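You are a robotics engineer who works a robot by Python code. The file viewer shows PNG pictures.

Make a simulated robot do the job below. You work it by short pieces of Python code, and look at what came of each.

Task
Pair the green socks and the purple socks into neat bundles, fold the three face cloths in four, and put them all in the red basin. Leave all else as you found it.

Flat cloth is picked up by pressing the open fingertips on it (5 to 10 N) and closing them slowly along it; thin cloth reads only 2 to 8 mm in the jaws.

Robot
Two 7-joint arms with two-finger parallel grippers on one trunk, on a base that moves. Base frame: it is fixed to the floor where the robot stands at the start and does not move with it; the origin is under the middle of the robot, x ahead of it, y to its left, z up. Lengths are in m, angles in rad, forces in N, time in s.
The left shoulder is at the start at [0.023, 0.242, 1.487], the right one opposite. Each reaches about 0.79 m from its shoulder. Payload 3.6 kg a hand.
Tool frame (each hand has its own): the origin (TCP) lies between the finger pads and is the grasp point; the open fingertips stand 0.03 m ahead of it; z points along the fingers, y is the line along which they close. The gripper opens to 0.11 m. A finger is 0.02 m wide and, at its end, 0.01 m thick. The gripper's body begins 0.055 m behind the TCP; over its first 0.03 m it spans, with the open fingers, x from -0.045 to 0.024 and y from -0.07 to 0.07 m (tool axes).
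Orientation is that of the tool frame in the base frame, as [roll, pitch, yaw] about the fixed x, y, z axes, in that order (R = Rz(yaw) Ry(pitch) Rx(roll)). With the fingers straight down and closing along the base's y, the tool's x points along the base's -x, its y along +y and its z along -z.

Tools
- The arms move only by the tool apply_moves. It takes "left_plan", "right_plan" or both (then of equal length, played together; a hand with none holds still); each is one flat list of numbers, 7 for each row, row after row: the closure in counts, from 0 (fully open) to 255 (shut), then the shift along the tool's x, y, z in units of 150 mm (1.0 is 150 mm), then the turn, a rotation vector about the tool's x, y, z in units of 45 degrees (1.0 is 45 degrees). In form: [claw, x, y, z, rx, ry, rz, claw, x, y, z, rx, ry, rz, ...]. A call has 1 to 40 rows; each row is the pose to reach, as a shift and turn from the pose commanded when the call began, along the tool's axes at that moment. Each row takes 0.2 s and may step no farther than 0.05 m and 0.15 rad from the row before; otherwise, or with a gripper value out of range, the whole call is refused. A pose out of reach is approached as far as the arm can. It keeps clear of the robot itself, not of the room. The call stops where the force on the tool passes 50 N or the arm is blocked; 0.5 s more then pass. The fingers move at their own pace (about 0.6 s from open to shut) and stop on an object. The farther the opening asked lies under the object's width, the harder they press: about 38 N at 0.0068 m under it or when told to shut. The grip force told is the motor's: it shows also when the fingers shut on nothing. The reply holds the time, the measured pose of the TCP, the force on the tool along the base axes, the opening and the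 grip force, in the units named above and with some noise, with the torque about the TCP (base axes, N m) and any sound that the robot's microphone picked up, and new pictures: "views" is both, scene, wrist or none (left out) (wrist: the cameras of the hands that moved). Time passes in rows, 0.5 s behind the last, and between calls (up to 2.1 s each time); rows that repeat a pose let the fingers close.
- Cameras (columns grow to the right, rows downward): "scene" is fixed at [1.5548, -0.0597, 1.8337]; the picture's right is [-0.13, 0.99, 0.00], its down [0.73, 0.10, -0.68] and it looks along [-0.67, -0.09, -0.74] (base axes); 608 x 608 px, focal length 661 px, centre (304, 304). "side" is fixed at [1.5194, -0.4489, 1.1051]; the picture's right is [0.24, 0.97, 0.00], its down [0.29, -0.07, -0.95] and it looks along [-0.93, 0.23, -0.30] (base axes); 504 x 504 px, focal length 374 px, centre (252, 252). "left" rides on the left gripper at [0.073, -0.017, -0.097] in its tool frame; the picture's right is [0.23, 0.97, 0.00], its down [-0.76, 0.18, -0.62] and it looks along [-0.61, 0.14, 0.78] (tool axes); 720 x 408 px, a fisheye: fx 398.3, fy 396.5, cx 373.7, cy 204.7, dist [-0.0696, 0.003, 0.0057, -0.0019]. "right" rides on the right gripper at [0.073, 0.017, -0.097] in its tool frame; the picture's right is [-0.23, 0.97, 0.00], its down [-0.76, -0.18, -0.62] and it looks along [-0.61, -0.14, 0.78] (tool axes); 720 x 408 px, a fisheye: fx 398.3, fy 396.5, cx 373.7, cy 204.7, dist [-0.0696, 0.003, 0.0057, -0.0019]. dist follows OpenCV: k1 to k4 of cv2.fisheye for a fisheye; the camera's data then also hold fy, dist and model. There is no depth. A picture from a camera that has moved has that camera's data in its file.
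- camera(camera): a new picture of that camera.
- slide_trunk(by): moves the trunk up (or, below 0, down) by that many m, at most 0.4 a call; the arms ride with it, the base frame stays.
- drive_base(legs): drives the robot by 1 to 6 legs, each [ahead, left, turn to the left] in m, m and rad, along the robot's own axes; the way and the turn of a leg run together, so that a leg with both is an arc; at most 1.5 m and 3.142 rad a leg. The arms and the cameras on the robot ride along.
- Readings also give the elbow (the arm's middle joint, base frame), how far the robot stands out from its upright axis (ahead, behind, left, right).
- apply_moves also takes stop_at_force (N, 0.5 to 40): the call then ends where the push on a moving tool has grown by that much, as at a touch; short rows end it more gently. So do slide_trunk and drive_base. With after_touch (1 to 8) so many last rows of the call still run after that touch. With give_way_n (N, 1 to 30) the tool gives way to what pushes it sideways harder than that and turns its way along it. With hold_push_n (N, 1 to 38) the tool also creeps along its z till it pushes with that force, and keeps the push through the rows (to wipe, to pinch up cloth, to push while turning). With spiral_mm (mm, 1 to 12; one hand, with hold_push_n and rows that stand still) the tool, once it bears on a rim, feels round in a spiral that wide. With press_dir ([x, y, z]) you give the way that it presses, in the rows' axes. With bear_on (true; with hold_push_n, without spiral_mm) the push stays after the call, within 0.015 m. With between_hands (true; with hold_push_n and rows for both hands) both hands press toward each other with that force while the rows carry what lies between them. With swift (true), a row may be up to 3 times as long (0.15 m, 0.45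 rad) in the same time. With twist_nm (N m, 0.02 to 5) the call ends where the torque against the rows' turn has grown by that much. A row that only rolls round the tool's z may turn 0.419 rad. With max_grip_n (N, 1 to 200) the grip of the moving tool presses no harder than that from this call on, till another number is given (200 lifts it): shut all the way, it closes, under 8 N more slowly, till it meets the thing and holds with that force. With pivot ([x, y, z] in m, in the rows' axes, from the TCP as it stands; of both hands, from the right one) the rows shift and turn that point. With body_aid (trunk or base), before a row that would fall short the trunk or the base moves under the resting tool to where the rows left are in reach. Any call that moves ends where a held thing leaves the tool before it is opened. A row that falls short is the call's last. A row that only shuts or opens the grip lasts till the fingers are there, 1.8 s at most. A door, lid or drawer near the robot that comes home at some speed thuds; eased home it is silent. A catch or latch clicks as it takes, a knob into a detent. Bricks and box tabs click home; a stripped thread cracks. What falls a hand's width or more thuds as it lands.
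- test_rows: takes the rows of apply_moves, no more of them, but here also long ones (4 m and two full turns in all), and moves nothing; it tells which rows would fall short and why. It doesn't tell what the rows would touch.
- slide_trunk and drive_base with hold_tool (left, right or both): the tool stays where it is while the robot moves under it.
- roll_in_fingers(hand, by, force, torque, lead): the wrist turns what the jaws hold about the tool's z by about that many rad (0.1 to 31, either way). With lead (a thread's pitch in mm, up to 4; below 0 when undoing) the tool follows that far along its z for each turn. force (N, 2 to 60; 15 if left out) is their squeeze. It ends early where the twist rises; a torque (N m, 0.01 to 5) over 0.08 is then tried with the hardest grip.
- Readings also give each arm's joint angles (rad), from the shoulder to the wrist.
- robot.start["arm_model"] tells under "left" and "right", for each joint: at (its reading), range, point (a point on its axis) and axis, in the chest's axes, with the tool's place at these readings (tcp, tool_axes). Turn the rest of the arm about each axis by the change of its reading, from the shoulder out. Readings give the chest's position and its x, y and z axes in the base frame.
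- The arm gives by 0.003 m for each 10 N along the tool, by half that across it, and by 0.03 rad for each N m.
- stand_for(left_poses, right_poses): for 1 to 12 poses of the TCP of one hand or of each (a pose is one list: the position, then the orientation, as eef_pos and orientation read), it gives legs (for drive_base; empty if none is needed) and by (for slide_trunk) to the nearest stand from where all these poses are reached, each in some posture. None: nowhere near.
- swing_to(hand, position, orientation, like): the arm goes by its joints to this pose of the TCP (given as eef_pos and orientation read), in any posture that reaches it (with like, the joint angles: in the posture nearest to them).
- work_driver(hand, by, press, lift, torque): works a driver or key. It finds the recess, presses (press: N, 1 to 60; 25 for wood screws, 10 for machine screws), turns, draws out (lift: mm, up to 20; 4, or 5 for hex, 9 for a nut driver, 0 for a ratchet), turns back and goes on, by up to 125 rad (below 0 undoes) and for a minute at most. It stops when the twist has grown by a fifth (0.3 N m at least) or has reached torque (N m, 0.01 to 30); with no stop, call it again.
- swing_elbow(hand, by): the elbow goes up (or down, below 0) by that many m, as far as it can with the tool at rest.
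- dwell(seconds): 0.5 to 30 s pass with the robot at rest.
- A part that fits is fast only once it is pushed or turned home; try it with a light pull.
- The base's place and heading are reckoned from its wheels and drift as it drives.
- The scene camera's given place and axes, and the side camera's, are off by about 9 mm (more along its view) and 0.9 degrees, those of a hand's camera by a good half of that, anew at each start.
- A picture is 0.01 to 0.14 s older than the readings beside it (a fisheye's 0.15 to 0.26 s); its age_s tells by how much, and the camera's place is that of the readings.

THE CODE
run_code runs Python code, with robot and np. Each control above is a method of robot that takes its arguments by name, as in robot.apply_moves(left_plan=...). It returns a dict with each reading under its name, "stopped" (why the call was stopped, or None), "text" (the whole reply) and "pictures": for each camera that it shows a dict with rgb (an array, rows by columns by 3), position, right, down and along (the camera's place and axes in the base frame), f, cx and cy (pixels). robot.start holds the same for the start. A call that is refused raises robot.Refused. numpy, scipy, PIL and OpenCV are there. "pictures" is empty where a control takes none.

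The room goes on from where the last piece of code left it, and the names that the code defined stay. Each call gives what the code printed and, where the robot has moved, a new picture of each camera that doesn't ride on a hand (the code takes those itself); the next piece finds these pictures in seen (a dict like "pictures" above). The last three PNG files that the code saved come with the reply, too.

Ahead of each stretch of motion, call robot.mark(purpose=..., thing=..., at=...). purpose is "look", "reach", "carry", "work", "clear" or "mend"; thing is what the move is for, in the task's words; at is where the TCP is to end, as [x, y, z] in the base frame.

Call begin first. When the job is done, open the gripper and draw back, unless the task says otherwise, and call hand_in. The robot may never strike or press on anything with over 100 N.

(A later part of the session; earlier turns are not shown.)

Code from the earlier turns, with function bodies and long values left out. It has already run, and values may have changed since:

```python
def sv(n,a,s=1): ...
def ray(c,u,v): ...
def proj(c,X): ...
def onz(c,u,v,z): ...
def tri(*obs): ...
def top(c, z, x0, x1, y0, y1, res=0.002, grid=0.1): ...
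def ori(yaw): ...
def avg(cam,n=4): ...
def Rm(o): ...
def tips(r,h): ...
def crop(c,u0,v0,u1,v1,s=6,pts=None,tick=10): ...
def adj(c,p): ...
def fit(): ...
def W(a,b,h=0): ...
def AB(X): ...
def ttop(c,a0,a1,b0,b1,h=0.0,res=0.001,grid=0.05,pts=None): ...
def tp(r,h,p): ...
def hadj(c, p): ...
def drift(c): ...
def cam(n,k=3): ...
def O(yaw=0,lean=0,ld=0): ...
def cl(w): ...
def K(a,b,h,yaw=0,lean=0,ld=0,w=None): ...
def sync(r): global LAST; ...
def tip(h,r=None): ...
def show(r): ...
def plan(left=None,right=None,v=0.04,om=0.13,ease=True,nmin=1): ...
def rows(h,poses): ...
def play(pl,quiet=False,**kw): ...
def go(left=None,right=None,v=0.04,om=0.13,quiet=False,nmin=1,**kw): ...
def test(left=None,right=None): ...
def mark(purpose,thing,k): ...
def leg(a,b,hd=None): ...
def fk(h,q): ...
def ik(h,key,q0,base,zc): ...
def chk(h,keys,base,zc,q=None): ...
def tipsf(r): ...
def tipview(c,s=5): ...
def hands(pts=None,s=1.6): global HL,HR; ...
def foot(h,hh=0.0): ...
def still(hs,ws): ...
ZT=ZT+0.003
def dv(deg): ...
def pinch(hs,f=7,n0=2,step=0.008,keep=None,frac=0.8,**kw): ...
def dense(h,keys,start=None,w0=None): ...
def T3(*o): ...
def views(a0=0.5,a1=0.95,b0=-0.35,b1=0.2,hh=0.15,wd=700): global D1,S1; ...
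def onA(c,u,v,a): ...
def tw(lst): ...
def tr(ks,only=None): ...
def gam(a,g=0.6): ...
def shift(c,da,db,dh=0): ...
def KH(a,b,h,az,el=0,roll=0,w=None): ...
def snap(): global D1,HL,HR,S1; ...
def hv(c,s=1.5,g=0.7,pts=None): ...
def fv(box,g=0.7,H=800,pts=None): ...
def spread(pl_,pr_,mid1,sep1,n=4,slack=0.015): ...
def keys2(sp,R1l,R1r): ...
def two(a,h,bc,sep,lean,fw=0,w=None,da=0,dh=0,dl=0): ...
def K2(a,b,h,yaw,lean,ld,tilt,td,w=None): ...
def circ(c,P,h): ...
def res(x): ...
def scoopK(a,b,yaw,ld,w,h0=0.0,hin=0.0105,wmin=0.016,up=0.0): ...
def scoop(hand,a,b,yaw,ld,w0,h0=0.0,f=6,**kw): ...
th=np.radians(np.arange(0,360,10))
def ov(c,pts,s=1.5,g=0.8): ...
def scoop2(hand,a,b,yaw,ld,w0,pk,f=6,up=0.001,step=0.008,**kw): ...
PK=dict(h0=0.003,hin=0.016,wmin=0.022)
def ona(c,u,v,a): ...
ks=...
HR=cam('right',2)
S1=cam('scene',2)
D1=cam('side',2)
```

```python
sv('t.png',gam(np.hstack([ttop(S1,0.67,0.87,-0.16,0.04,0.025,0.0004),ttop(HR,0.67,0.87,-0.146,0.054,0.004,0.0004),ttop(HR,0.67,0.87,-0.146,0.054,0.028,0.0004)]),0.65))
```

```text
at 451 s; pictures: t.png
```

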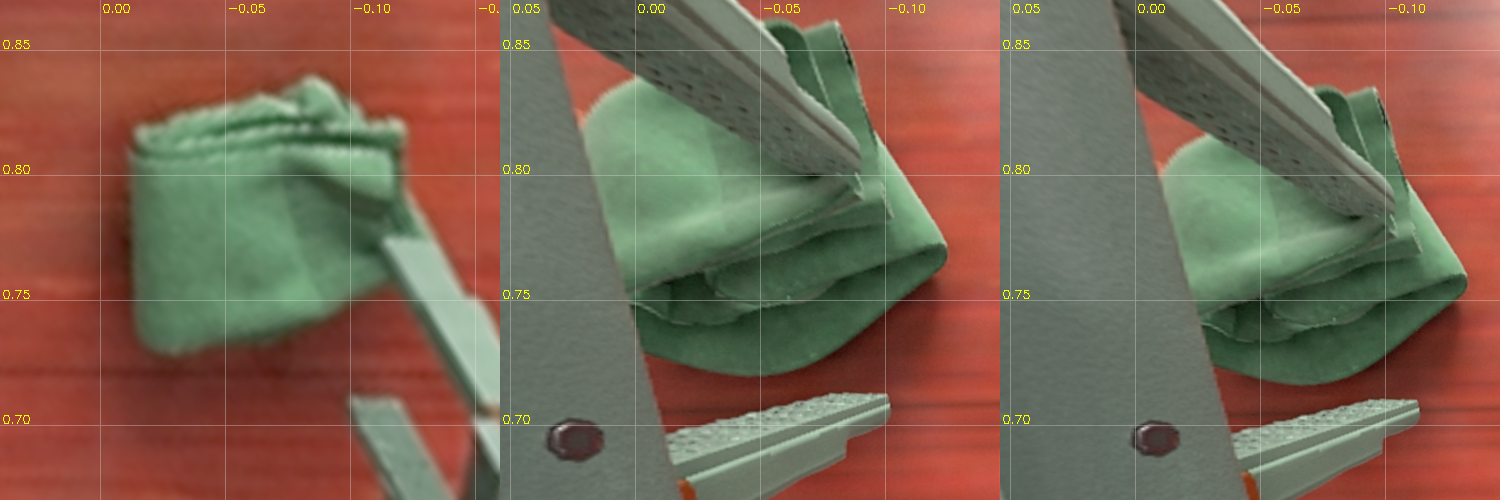

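```python
k=scoopK(0.787,-0.053,90,180,0.075,up=0.003,**PK)
mark('reach','green socks',k)
r=go(right=[K(0.747,-0.095,0.042,90,13,180,w=0.073),K(0.75,-0.062,0.04,90,12,180,w=0.075),K(0.75,-0.053,0.028,90,11,180,w=0.075),k],v=0.018,quiet=True)
r=scoop2('right',0.787,-0.053,90,180,0.075,PK,max_grip_n=20)
HR0=cam('right',1)
if r['right_width']>0.007:
    mark('carry','green socks',W(0.622,0.53,0.033))
    r=go(right=[K(0.777,-0.053,0.04,90,33,180),K(0.768,-0.04,0.11,90,38,180)],v=0.02)
snap();sv('hr.png',np.vstack([hv(HR0,s=1.2),hv(HR,s=1.2)]));sv('f.png',fv((0.7,0.88,-0.16,0.04,0.0,0.16)))
```

```text
t 456.9 stopped None
  left tip [0.651 0.87  0.174] F [-0.4 -0.1 -0.2] w 0.0899 g 0.0 q [ 0.78  1.34 -0.85  1.95  1.65 -1.51  0.98] elb [0.34 0.99 0.42]
  right tip [ 0.779 -0.053  0.013] F [-1.2  1.2  4.6] w 0.0111 g 16.5 q [ 0.49  0.84 -0.44  1.11  1.22 -0.93 -1.39] elb [ 0.39 -0.02  0.29]
  | right joints allow a turn about the tool's z of: [6.283, -1.571]
t 458.6 stopped None
  left tip [0.651 0.869 0.174] F [-0.6 -0.2 -0.1] w 0.0899 g 0.1 q [ 0.78  1.34 -0.85  1.95  1.65 -1.51  0.98] elb [0.34 0.99 0.42]
  right tip [ 0.768 -0.04   0.108] F [-0.8  0.2  0. ] w 0.0107 g 18.0 q [ 0.32  1.06 -0.35  1.54  1.18 -0.94 -1.1 ] elb [ 0.35 -0.06  0.33]
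  | right joints allow a turn about the tool's z of: [6.283, -2.094]
at 459 s; pictures: scene, side, hr.png, f.png
```

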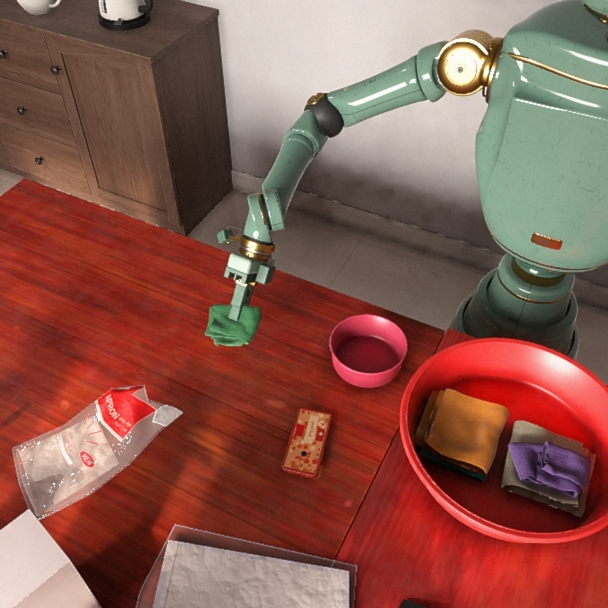

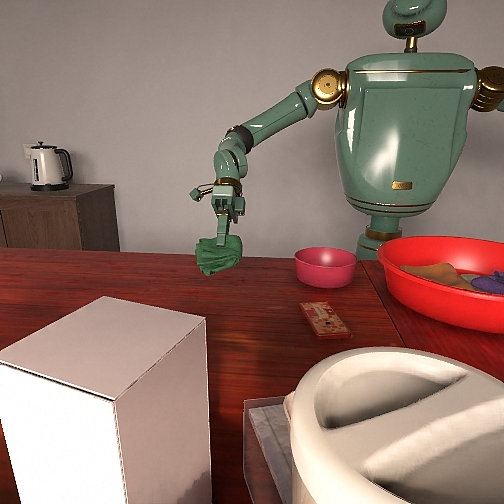

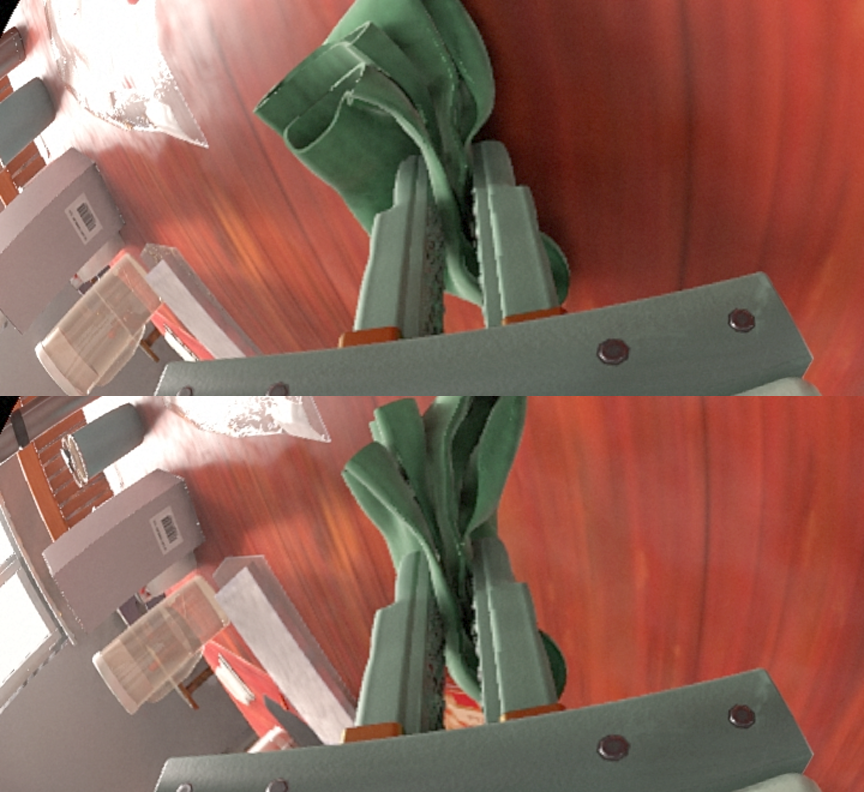

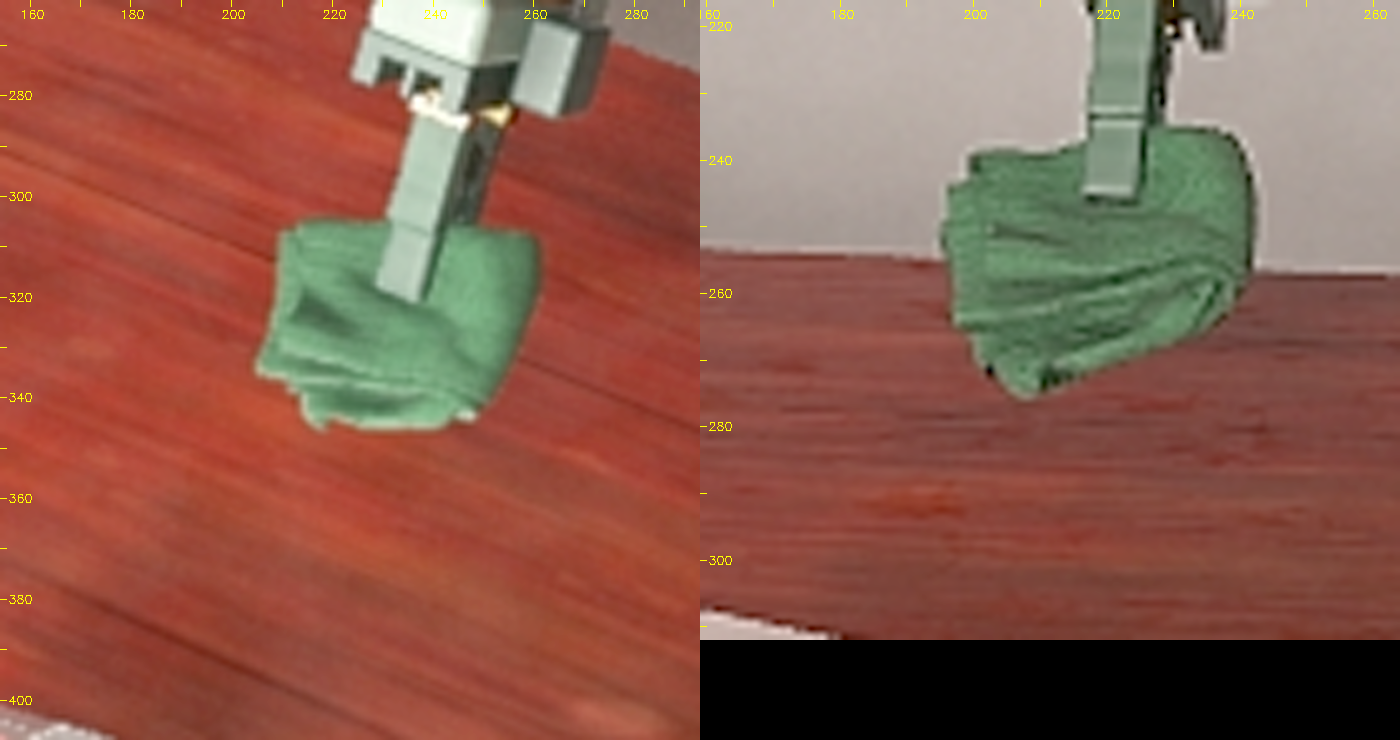

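```python
print('tip',tip('right'),'lowest',T3((S1,218,346),(D1,208,276)),'farleft',T3((S1,248,343),(D1,236,265)),'cuff',T3((S1,205,335),(D1,197,265)),T3((S1,229,319),(D1,217,245.5)))
kc=[K(0.745,0.10,0.175,90,36,180),K(0.70,0.33,0.18,90,33,180),K(0.665,0.49,0.15,90,31,180),K(0.652,0.53,0.10,90,31,180)]
kd=[K(0.648,0.532,0.068,90,30,180),K(0.634,0.532,0.046,90,21,180),K(0.624,0.532,0.032,90,13,180)]
ku=[K(0.618,0.532,0.07,90,13,180),K(0.615,0.525,0.13,90,16,180)]
test(right=kc+kd+ku)
def bodylow(k):
    p,R,_=k;pts=np.array([AB(p+R.apply([x,y,z])) for x in(-0.045,0.024) for y in np.linspace(-0.07,0.07,15) for z in(-0.055,-0.085)])
    rr=np.linalg.norm(pts[:,:2]-[0.745,0.527],axis=1);m=rr>0.185
    return pts[m,2].min().round(3) if m.any() else None
print([bodylow(k) for k in kd+ku])
print([ (j['range']) for j in robot.start['arm_model']['right']['joints']] if 'joints' in robot.start['arm_model']['right'] else robot.start['arm_model']['right'].keys())
```

```text
tip [ 0.7684 -0.0399  0.1077] lowest (array([ 0.805, -0.079,  0.047]), array([0.001, 0.001])) farleft (array([ 0.786, -0.018,  0.069]), array([0., 0.])) cuff (array([ 0.811, -0.103,  0.075]), array([0., 0.])) (array([ 0.779, -0.062,  0.112]), array([0., 0.]))
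every row is in reach
[np.float64(0.107), np.float64(0.1), np.float64(0.099), np.float64(0.137), np.float64(0.192)]
dict_keys(['at', 'range', 'point', 'axis', 'slides', 'tcp', 'tool_axes'])
at 459 s; pictures: scene, side
```

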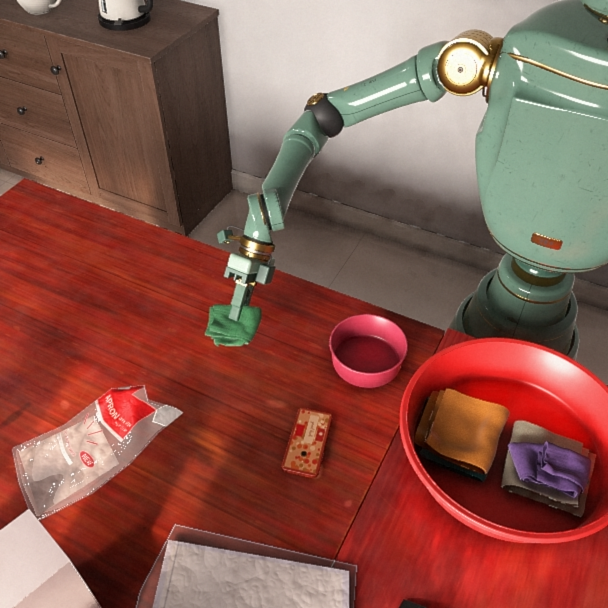

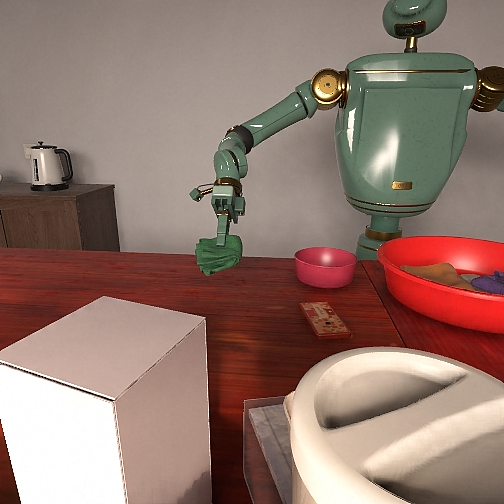

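```python
mark('carry','green socks',W(0.622,0.538,0.033))
kc=[K(0.745,0.10,0.175,90,36,180),K(0.70,0.33,0.18,90,33,180),K(0.66,0.49,0.15,90,31,180),K(0.646,0.535,0.105,90,31,180),K(0.644,0.538,0.078,90,31,180)]
r=go(right=kc,v=0.036)
snap();sv('hr.png',ov(HR,[W(0.745+0.169*np.cos(t),0.527+0.169*np.sin(t),0.003) for t in th]));sv('f.png',fv((0.54,0.76,0.42,0.64,0.0,0.16)))
sv('t.png',gam(ttop(HR,0.52,0.76,0.44,0.68,0.004,0.0004),0.7))
```

```text
t 463.6 stopped None
  left tip [0.651 0.87  0.174] F [-0.3 -0.3 -0.2] w 0.0899 g 0.2 q [ 0.78  1.34 -0.85  1.95  1.65 -1.51  0.99] elb [0.34 0.99 0.42]
  right tip [0.645 0.539 0.076] F [-0.7  0.   0. ] w 0.0107 g 17.4 q [ 0.68 -0.09 -1.25  1.55  0.66 -2.03  0.38] elb [0.45 0.26 0.23]
  | right joints allow a turn about the tool's z of: [0.873, -4.014]
at 464 s; pictures: scene, side, hr.png, f.png, t.png
```

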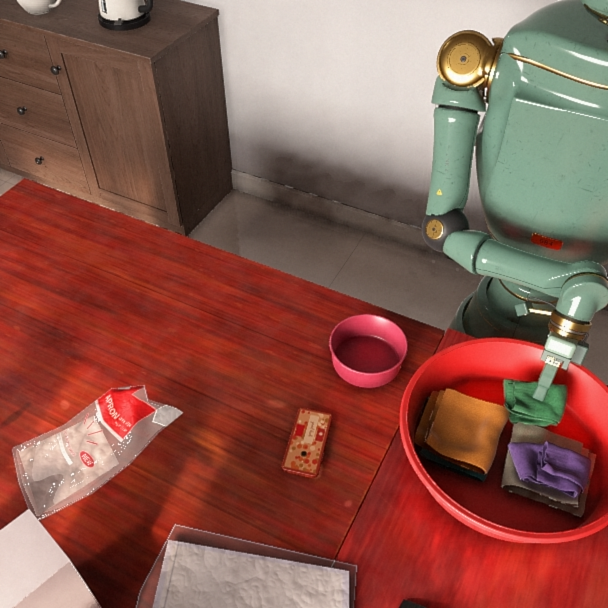

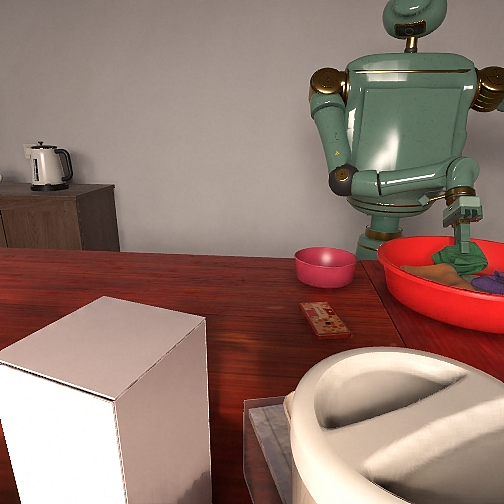

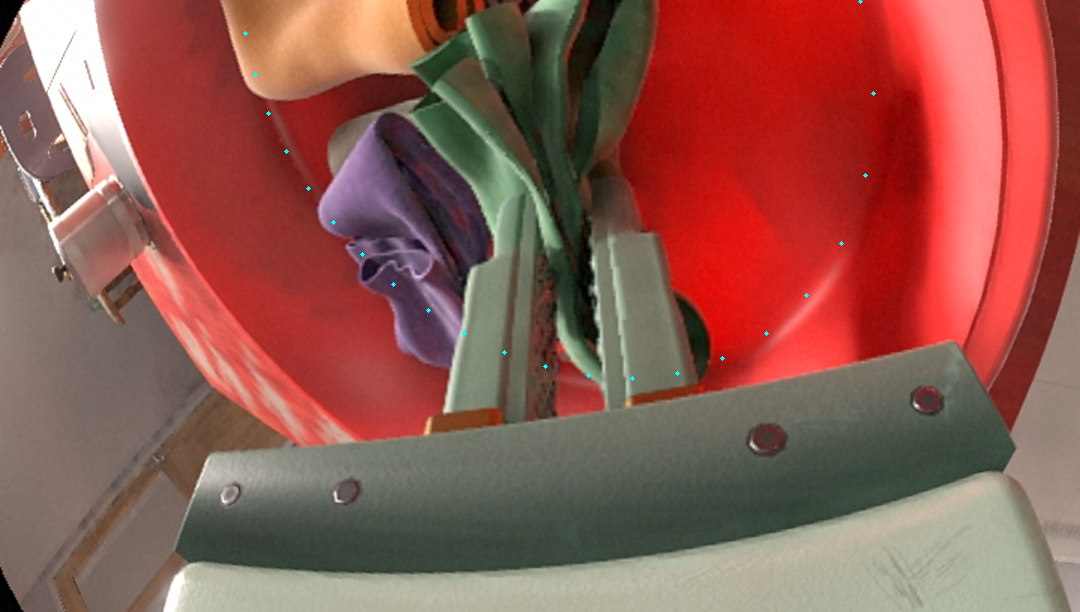

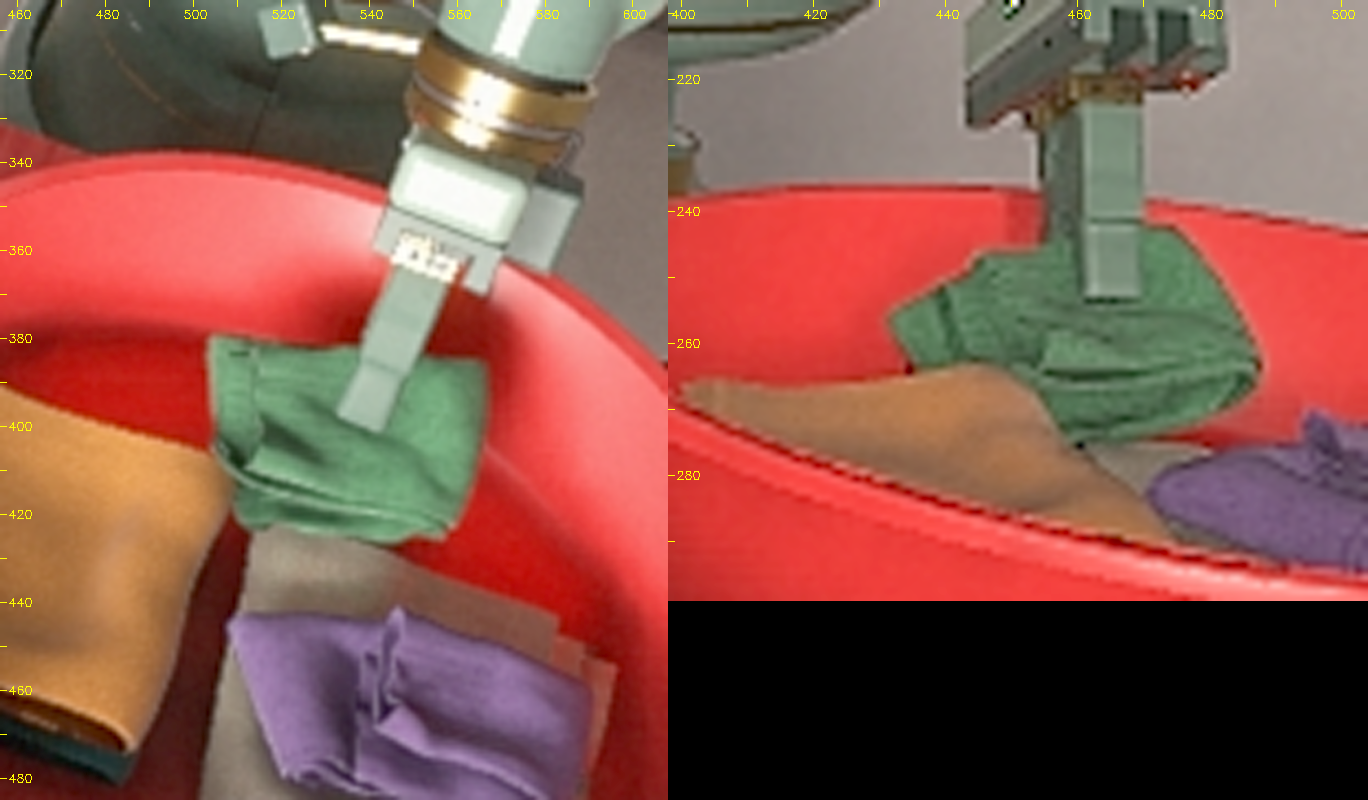

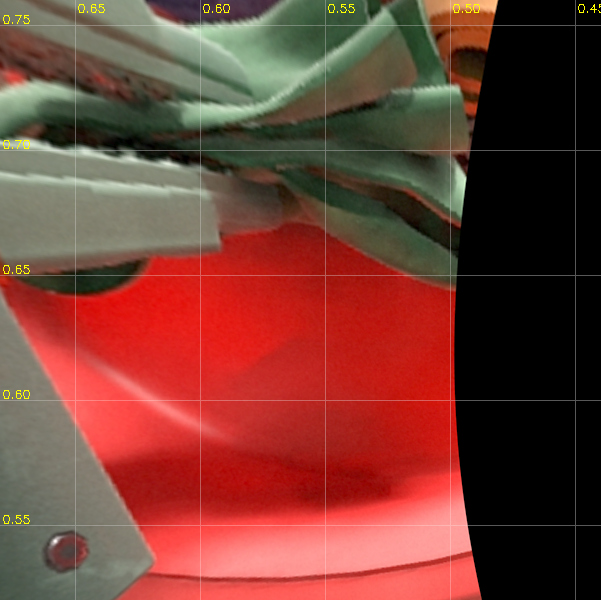

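```python
r=go(right=[K(0.635,0.543,0.058,90,25,180),K(0.625,0.545,0.043,90,18,180),K(0.619,0.545,0.033,90,13,180)],v=0.015,stop_at_force=6)
snap();sv('hr.png',hv(HR));sv('f.png',fv((0.54,0.76,0.42,0.64,0.0,0.13)))
```

```text
t 465.9 stopped None
  left tip [0.651 0.87  0.174] F [-0.5 -0.4 -0.2] w 0.0899 g 0.1 q [ 0.78  1.34 -0.85  1.95  1.65 -1.51  0.99] elb [0.34 0.99 0.42]
  right tip [0.62  0.545 0.033] F [-0.3  0.2  0. ] w 0.0107 g 17.0 q [ 0.66 -0.15 -1.13  1.36  0.89 -2.01  0.26] elb [0.45 0.28 0.23]
  | right joints allow a turn about the tool's z of: [0.524, -3.491]
at 466 s; pictures: scene, side, hr.png, f.png
```

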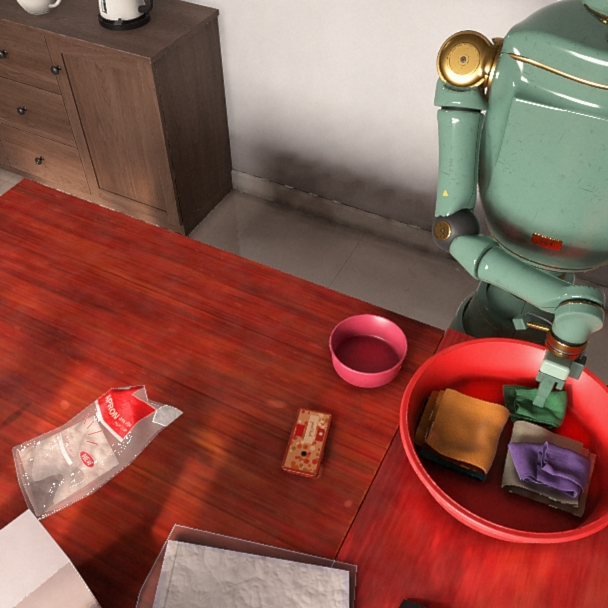

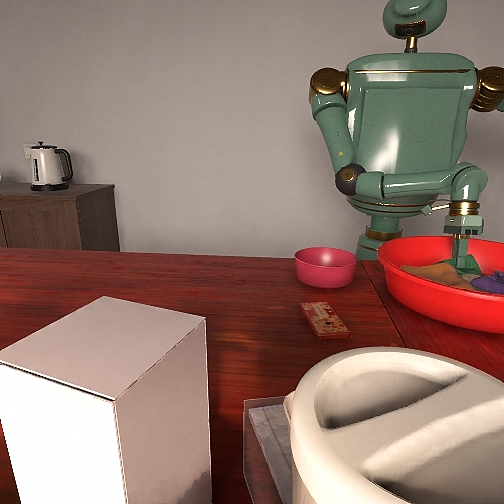

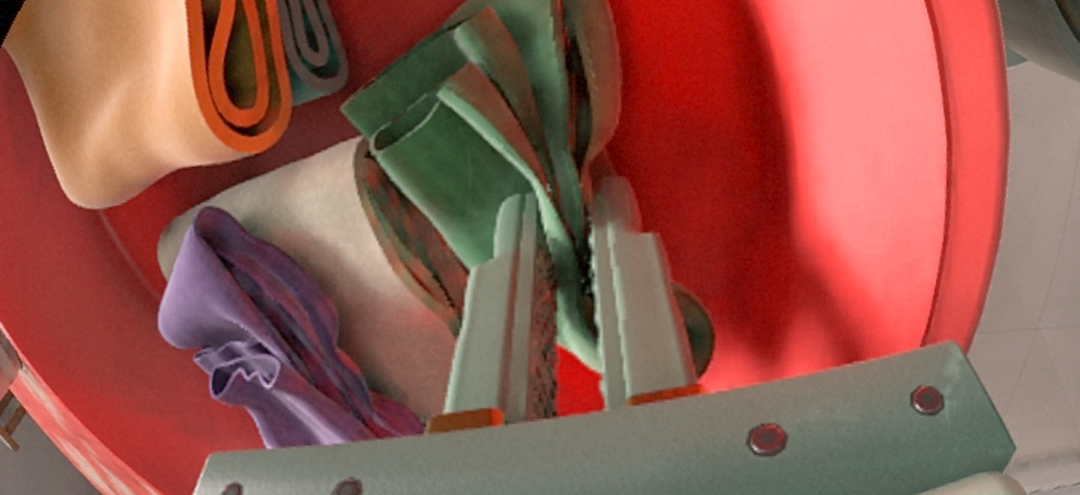

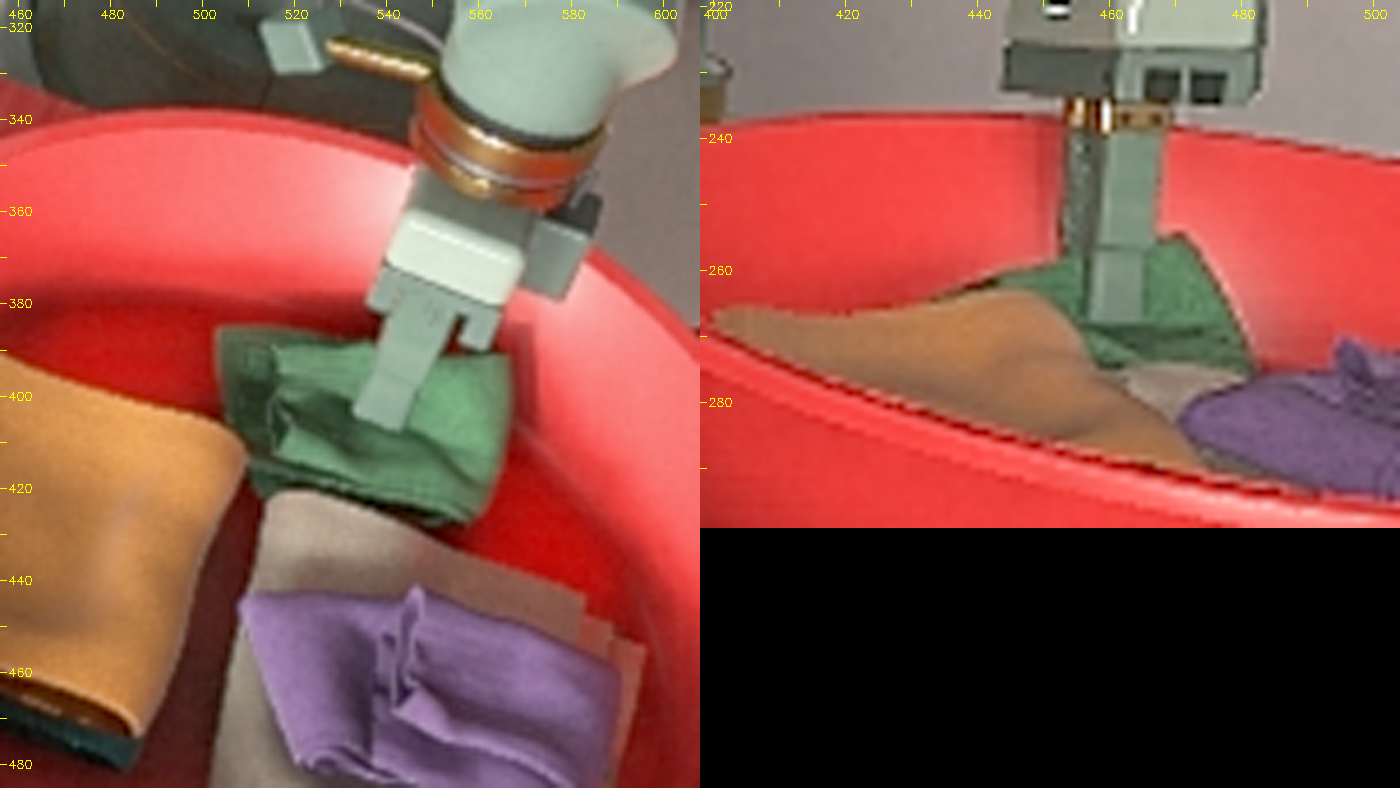

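```python
mark('clear','green socks',W(0.62,0.48,0.15))
r=go(right=[K(0.616,0.545,0.038,90,13,180,w=0.05)],v=0.02,nmin=4,quiet=True)
r=go(right=[K(0.609,0.545,0.058,90,13,180,w=0.052),K(0.607,0.54,0.095,90,14,180,w=0.055),K(0.62,0.49,0.145,90,15,180,w=0.07)],v=0.022)
HR=cam('right',3);S1=cam('scene',3);D1=cam('side',3)
sv('s.png',gam(crop(S1,405,350,608,535,5),0.6));sv('hr.png',hv(HR))
```

```text
t 469.2 stopped None
  left tip [0.651 0.87  0.174] F [-0.2 -0.2  0. ] w 0.0899 g 0.0 q [ 0.78  1.34 -0.85  1.95  1.65 -1.51  0.99] elb [0.34 0.99 0.42]
  right tip [0.619 0.489 0.145] F [-0.2  0.1 -0.1] w 0.0688 g 0.1 q [ 0.54 -0.16 -0.84  1.81  1.23 -2.78  0.54] elb [0.42 0.28 0.21]
  | right joints allow a turn about the tool's z of: [0.0, -3.665]
at 469 s; pictures: scene, side, s.png, hr.png
```

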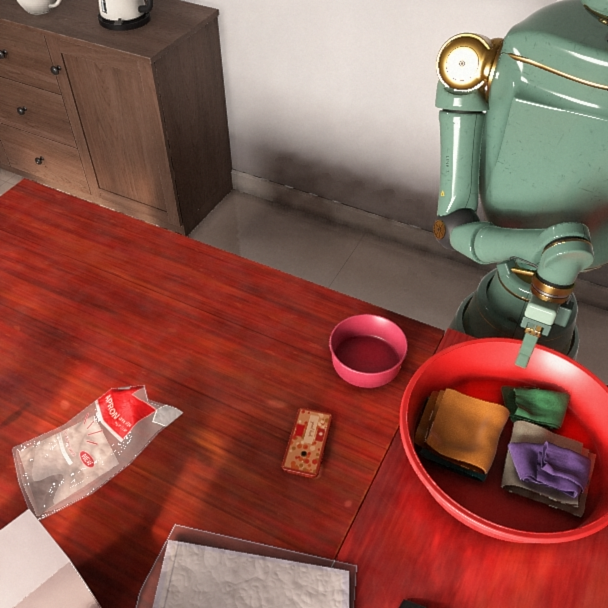

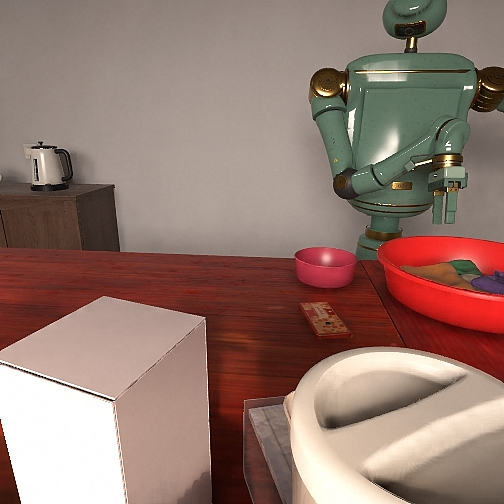

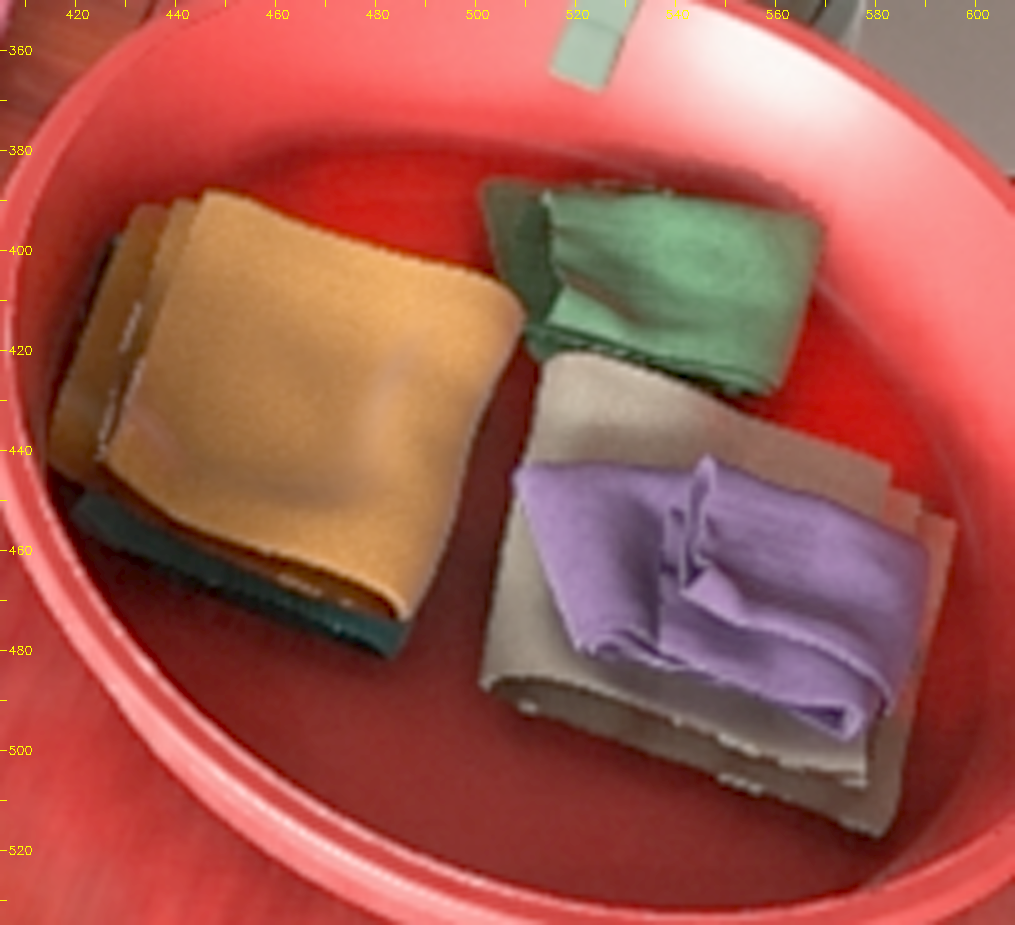

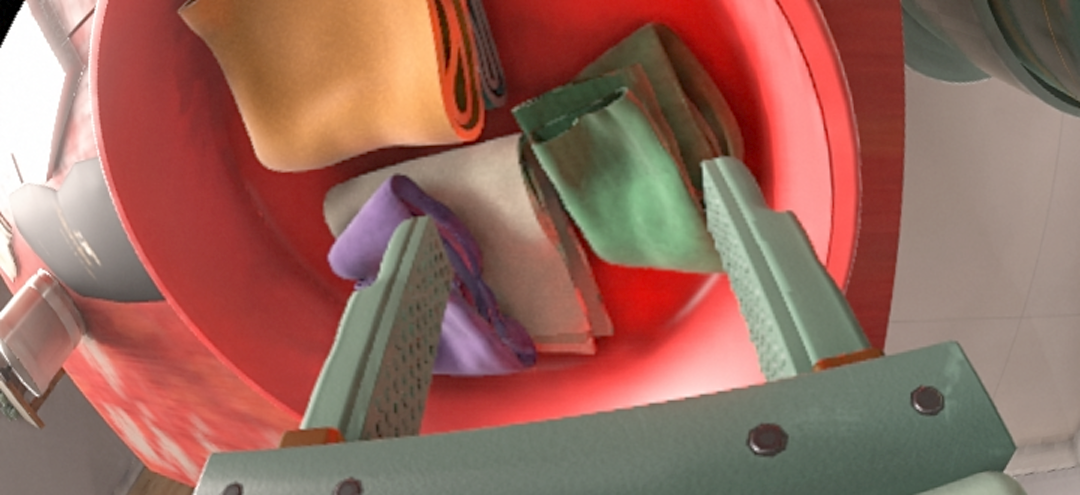

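```python
ks=[K(0.635,0.40,0.165,85,22,180,w=0.09),K(0.645,0.27,0.175,70,26,190,w=0.105)]
test(right=ks)
mark('clear','green socks',ks[-1])
r=go(right=ks,v=0.035)
HR=cam('right',3);S1=cam('scene',3);D1=cam('side',3);HL=cam('left',2)
sv('hr.png',ov(HR,[],s=1.8,g=0.7))
st=robot.start['pictures']
print(st.keys())
sv('cmp.png',np.vstack([np.hstack([st['scene']['rgb'],S1['rgb']])]+([np.pad(np.hstack([st['side']['rgb'],D1['rgb']]),((0,0),(0,208),(0,0)))] if 'side' in st else [])))
sv('t.png',gam(ttop(S1,0.54,0.96,0.3,0.72,0.025,0.0005),0.7))
```

```text
every row is in reach
t 471.3 stopped None
  left tip [0.651 0.87  0.174] F [-0.3 -0.3 -0.4] w 0.0899 g 0.1 q [ 0.78  1.34 -0.85  1.95  1.65 -1.51  0.98] elb [0.34 0.99 0.42]
  right tip [0.644 0.27  0.175] F [-0.2  0.  -0.1] w 0.1036 g 0.1 q [ 0.32  0.37 -0.39  2.33  1.26 -2.45  0.36] elb [0.37 0.1  0.2 ]
  | right joints allow a turn about the tool's z of: [1.396, -3.665]
dict_keys(['scene', 'right', 'left', 'side'])
at 471 s; pictures: scene, side, hr.png, cmp.png, t.png
```

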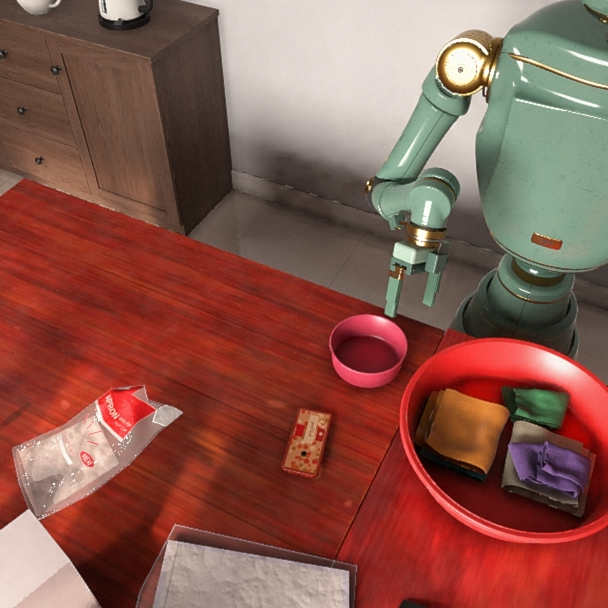

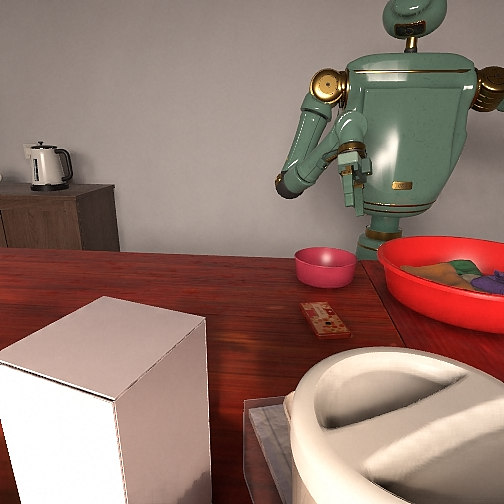

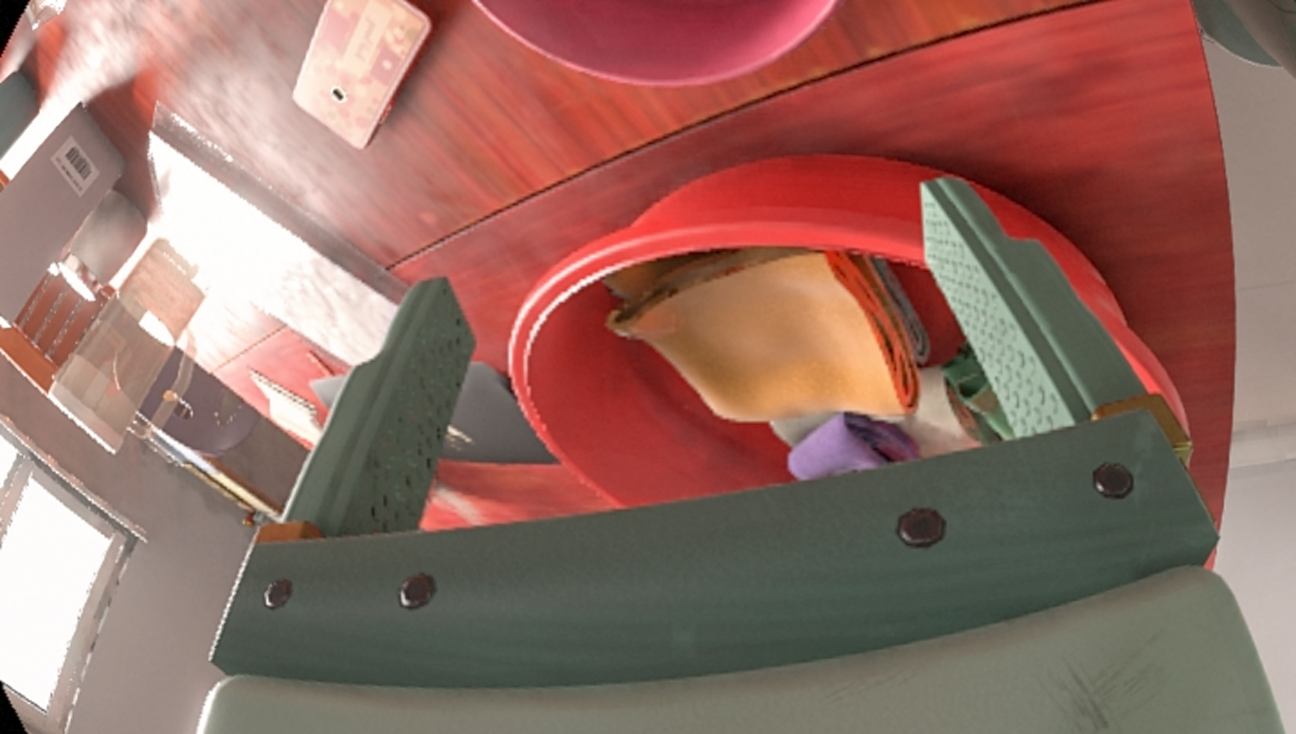

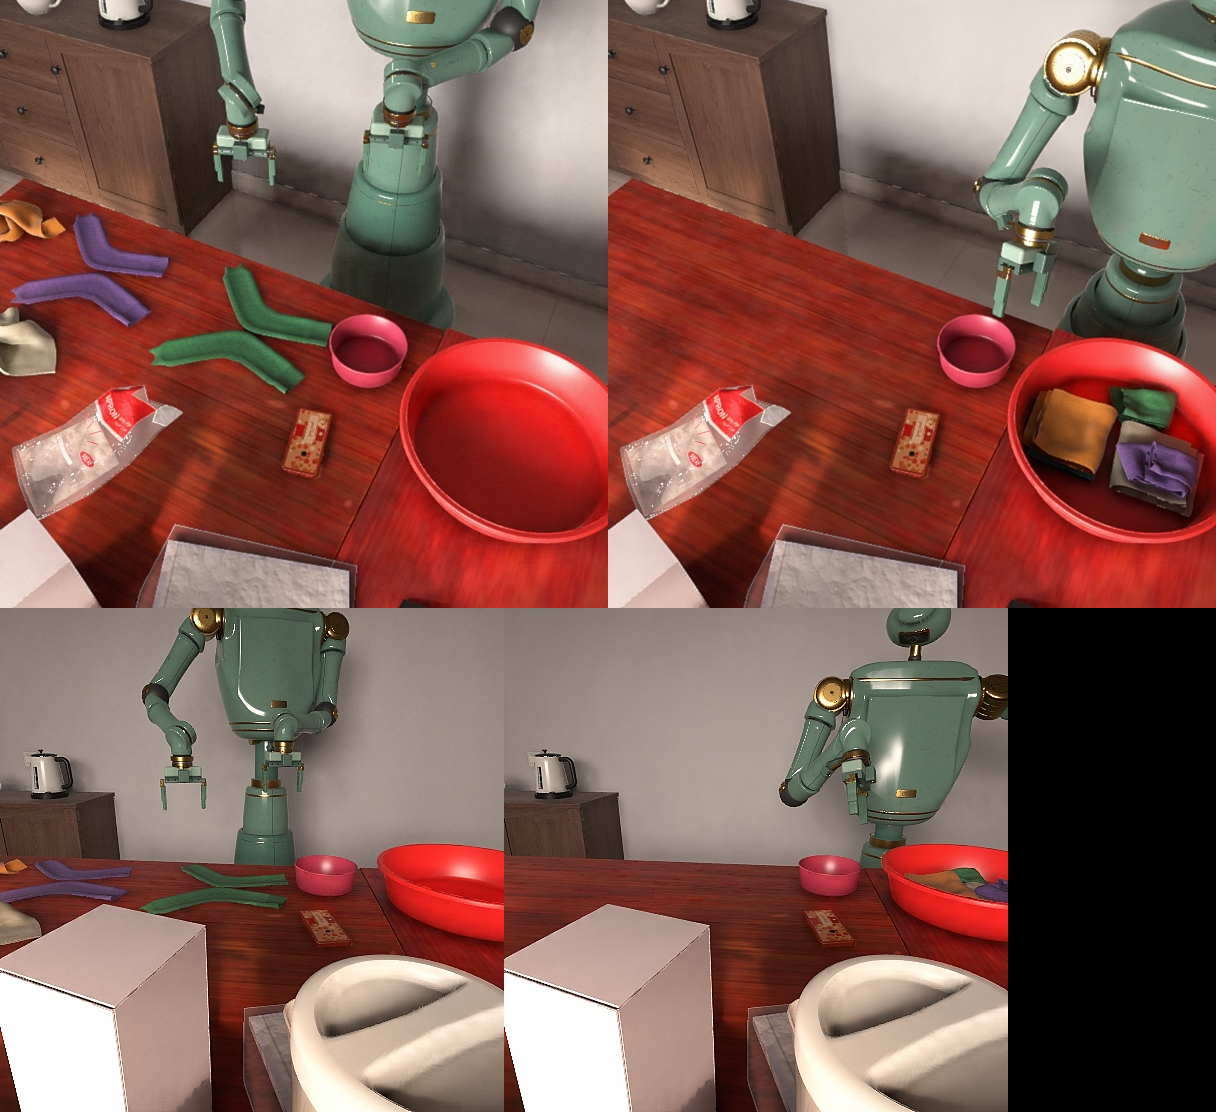

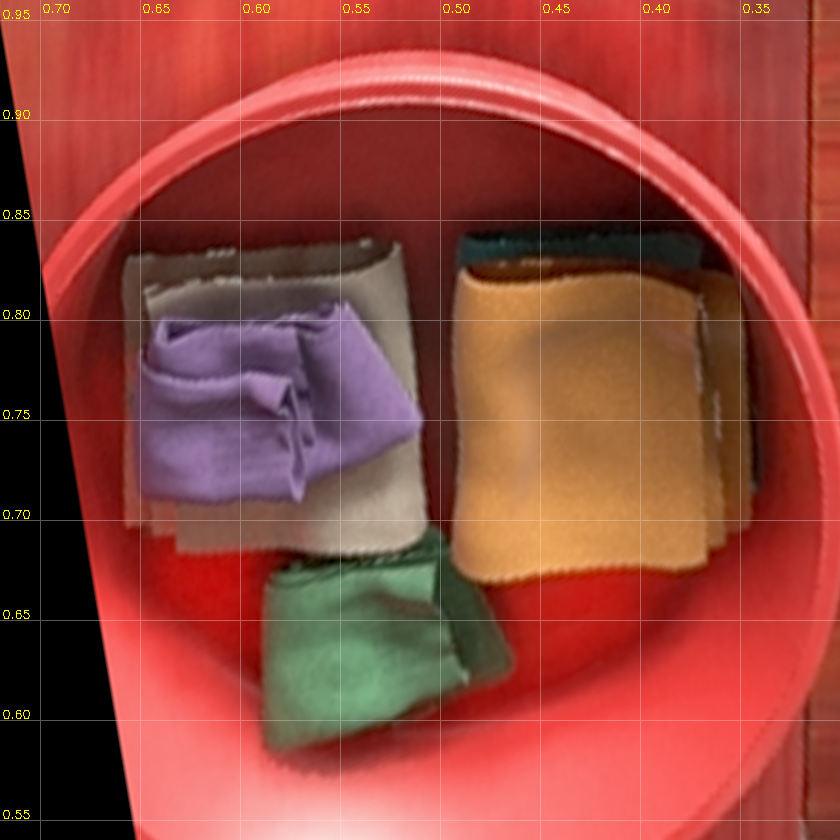

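```python
S0=dict(S1);S0['rgb']=st['scene']['rgb']
def L(pts,h=0.003,c=S0):
    q=np.array([AB(onz(c,u,v,ZT+h))[:2] for u,v in pts]);return np.linalg.norm(np.diff(q,axis=0),axis=1).sum().round(3),np.linalg.norm(q[0]-q[-1]).round(3)
print('purple',L([(14,296),(95,285),(142,321)]),L([(84,215),(101,256),(167,267)]),'green',L([(153,356),(237,345),(296,386)]),L([(235,267),(254,319),(331,335)]))
print('bundle purple',L([(508,444),(590,460)],0.04,S1),L([(508,444),(577,497)],0.04,S1),'green',L([(501,387),(569,396)],0.02,S1),L([(510,420),(569,396)],0.02,S1))
```

```text
purple (np.float64(0.348), np.float64(0.313)) (np.float64(0.34), np.float64(0.307)) green (np.float64(0.341), np.float64(0.31)) (np.float64(0.347), np.float64(0.306))
bundle purple (np.float64(0.143), np.float64(0.143)) (np.float64(0.141), np.float64(0.141)) green (np.float64(0.131), np.float64(0.131)) (np.float64(0.139), np.float64(0.139))
at 471 s; pictures: none, as the robot has not moved
```

Request:
hand_in()

```text
Handed in.
```

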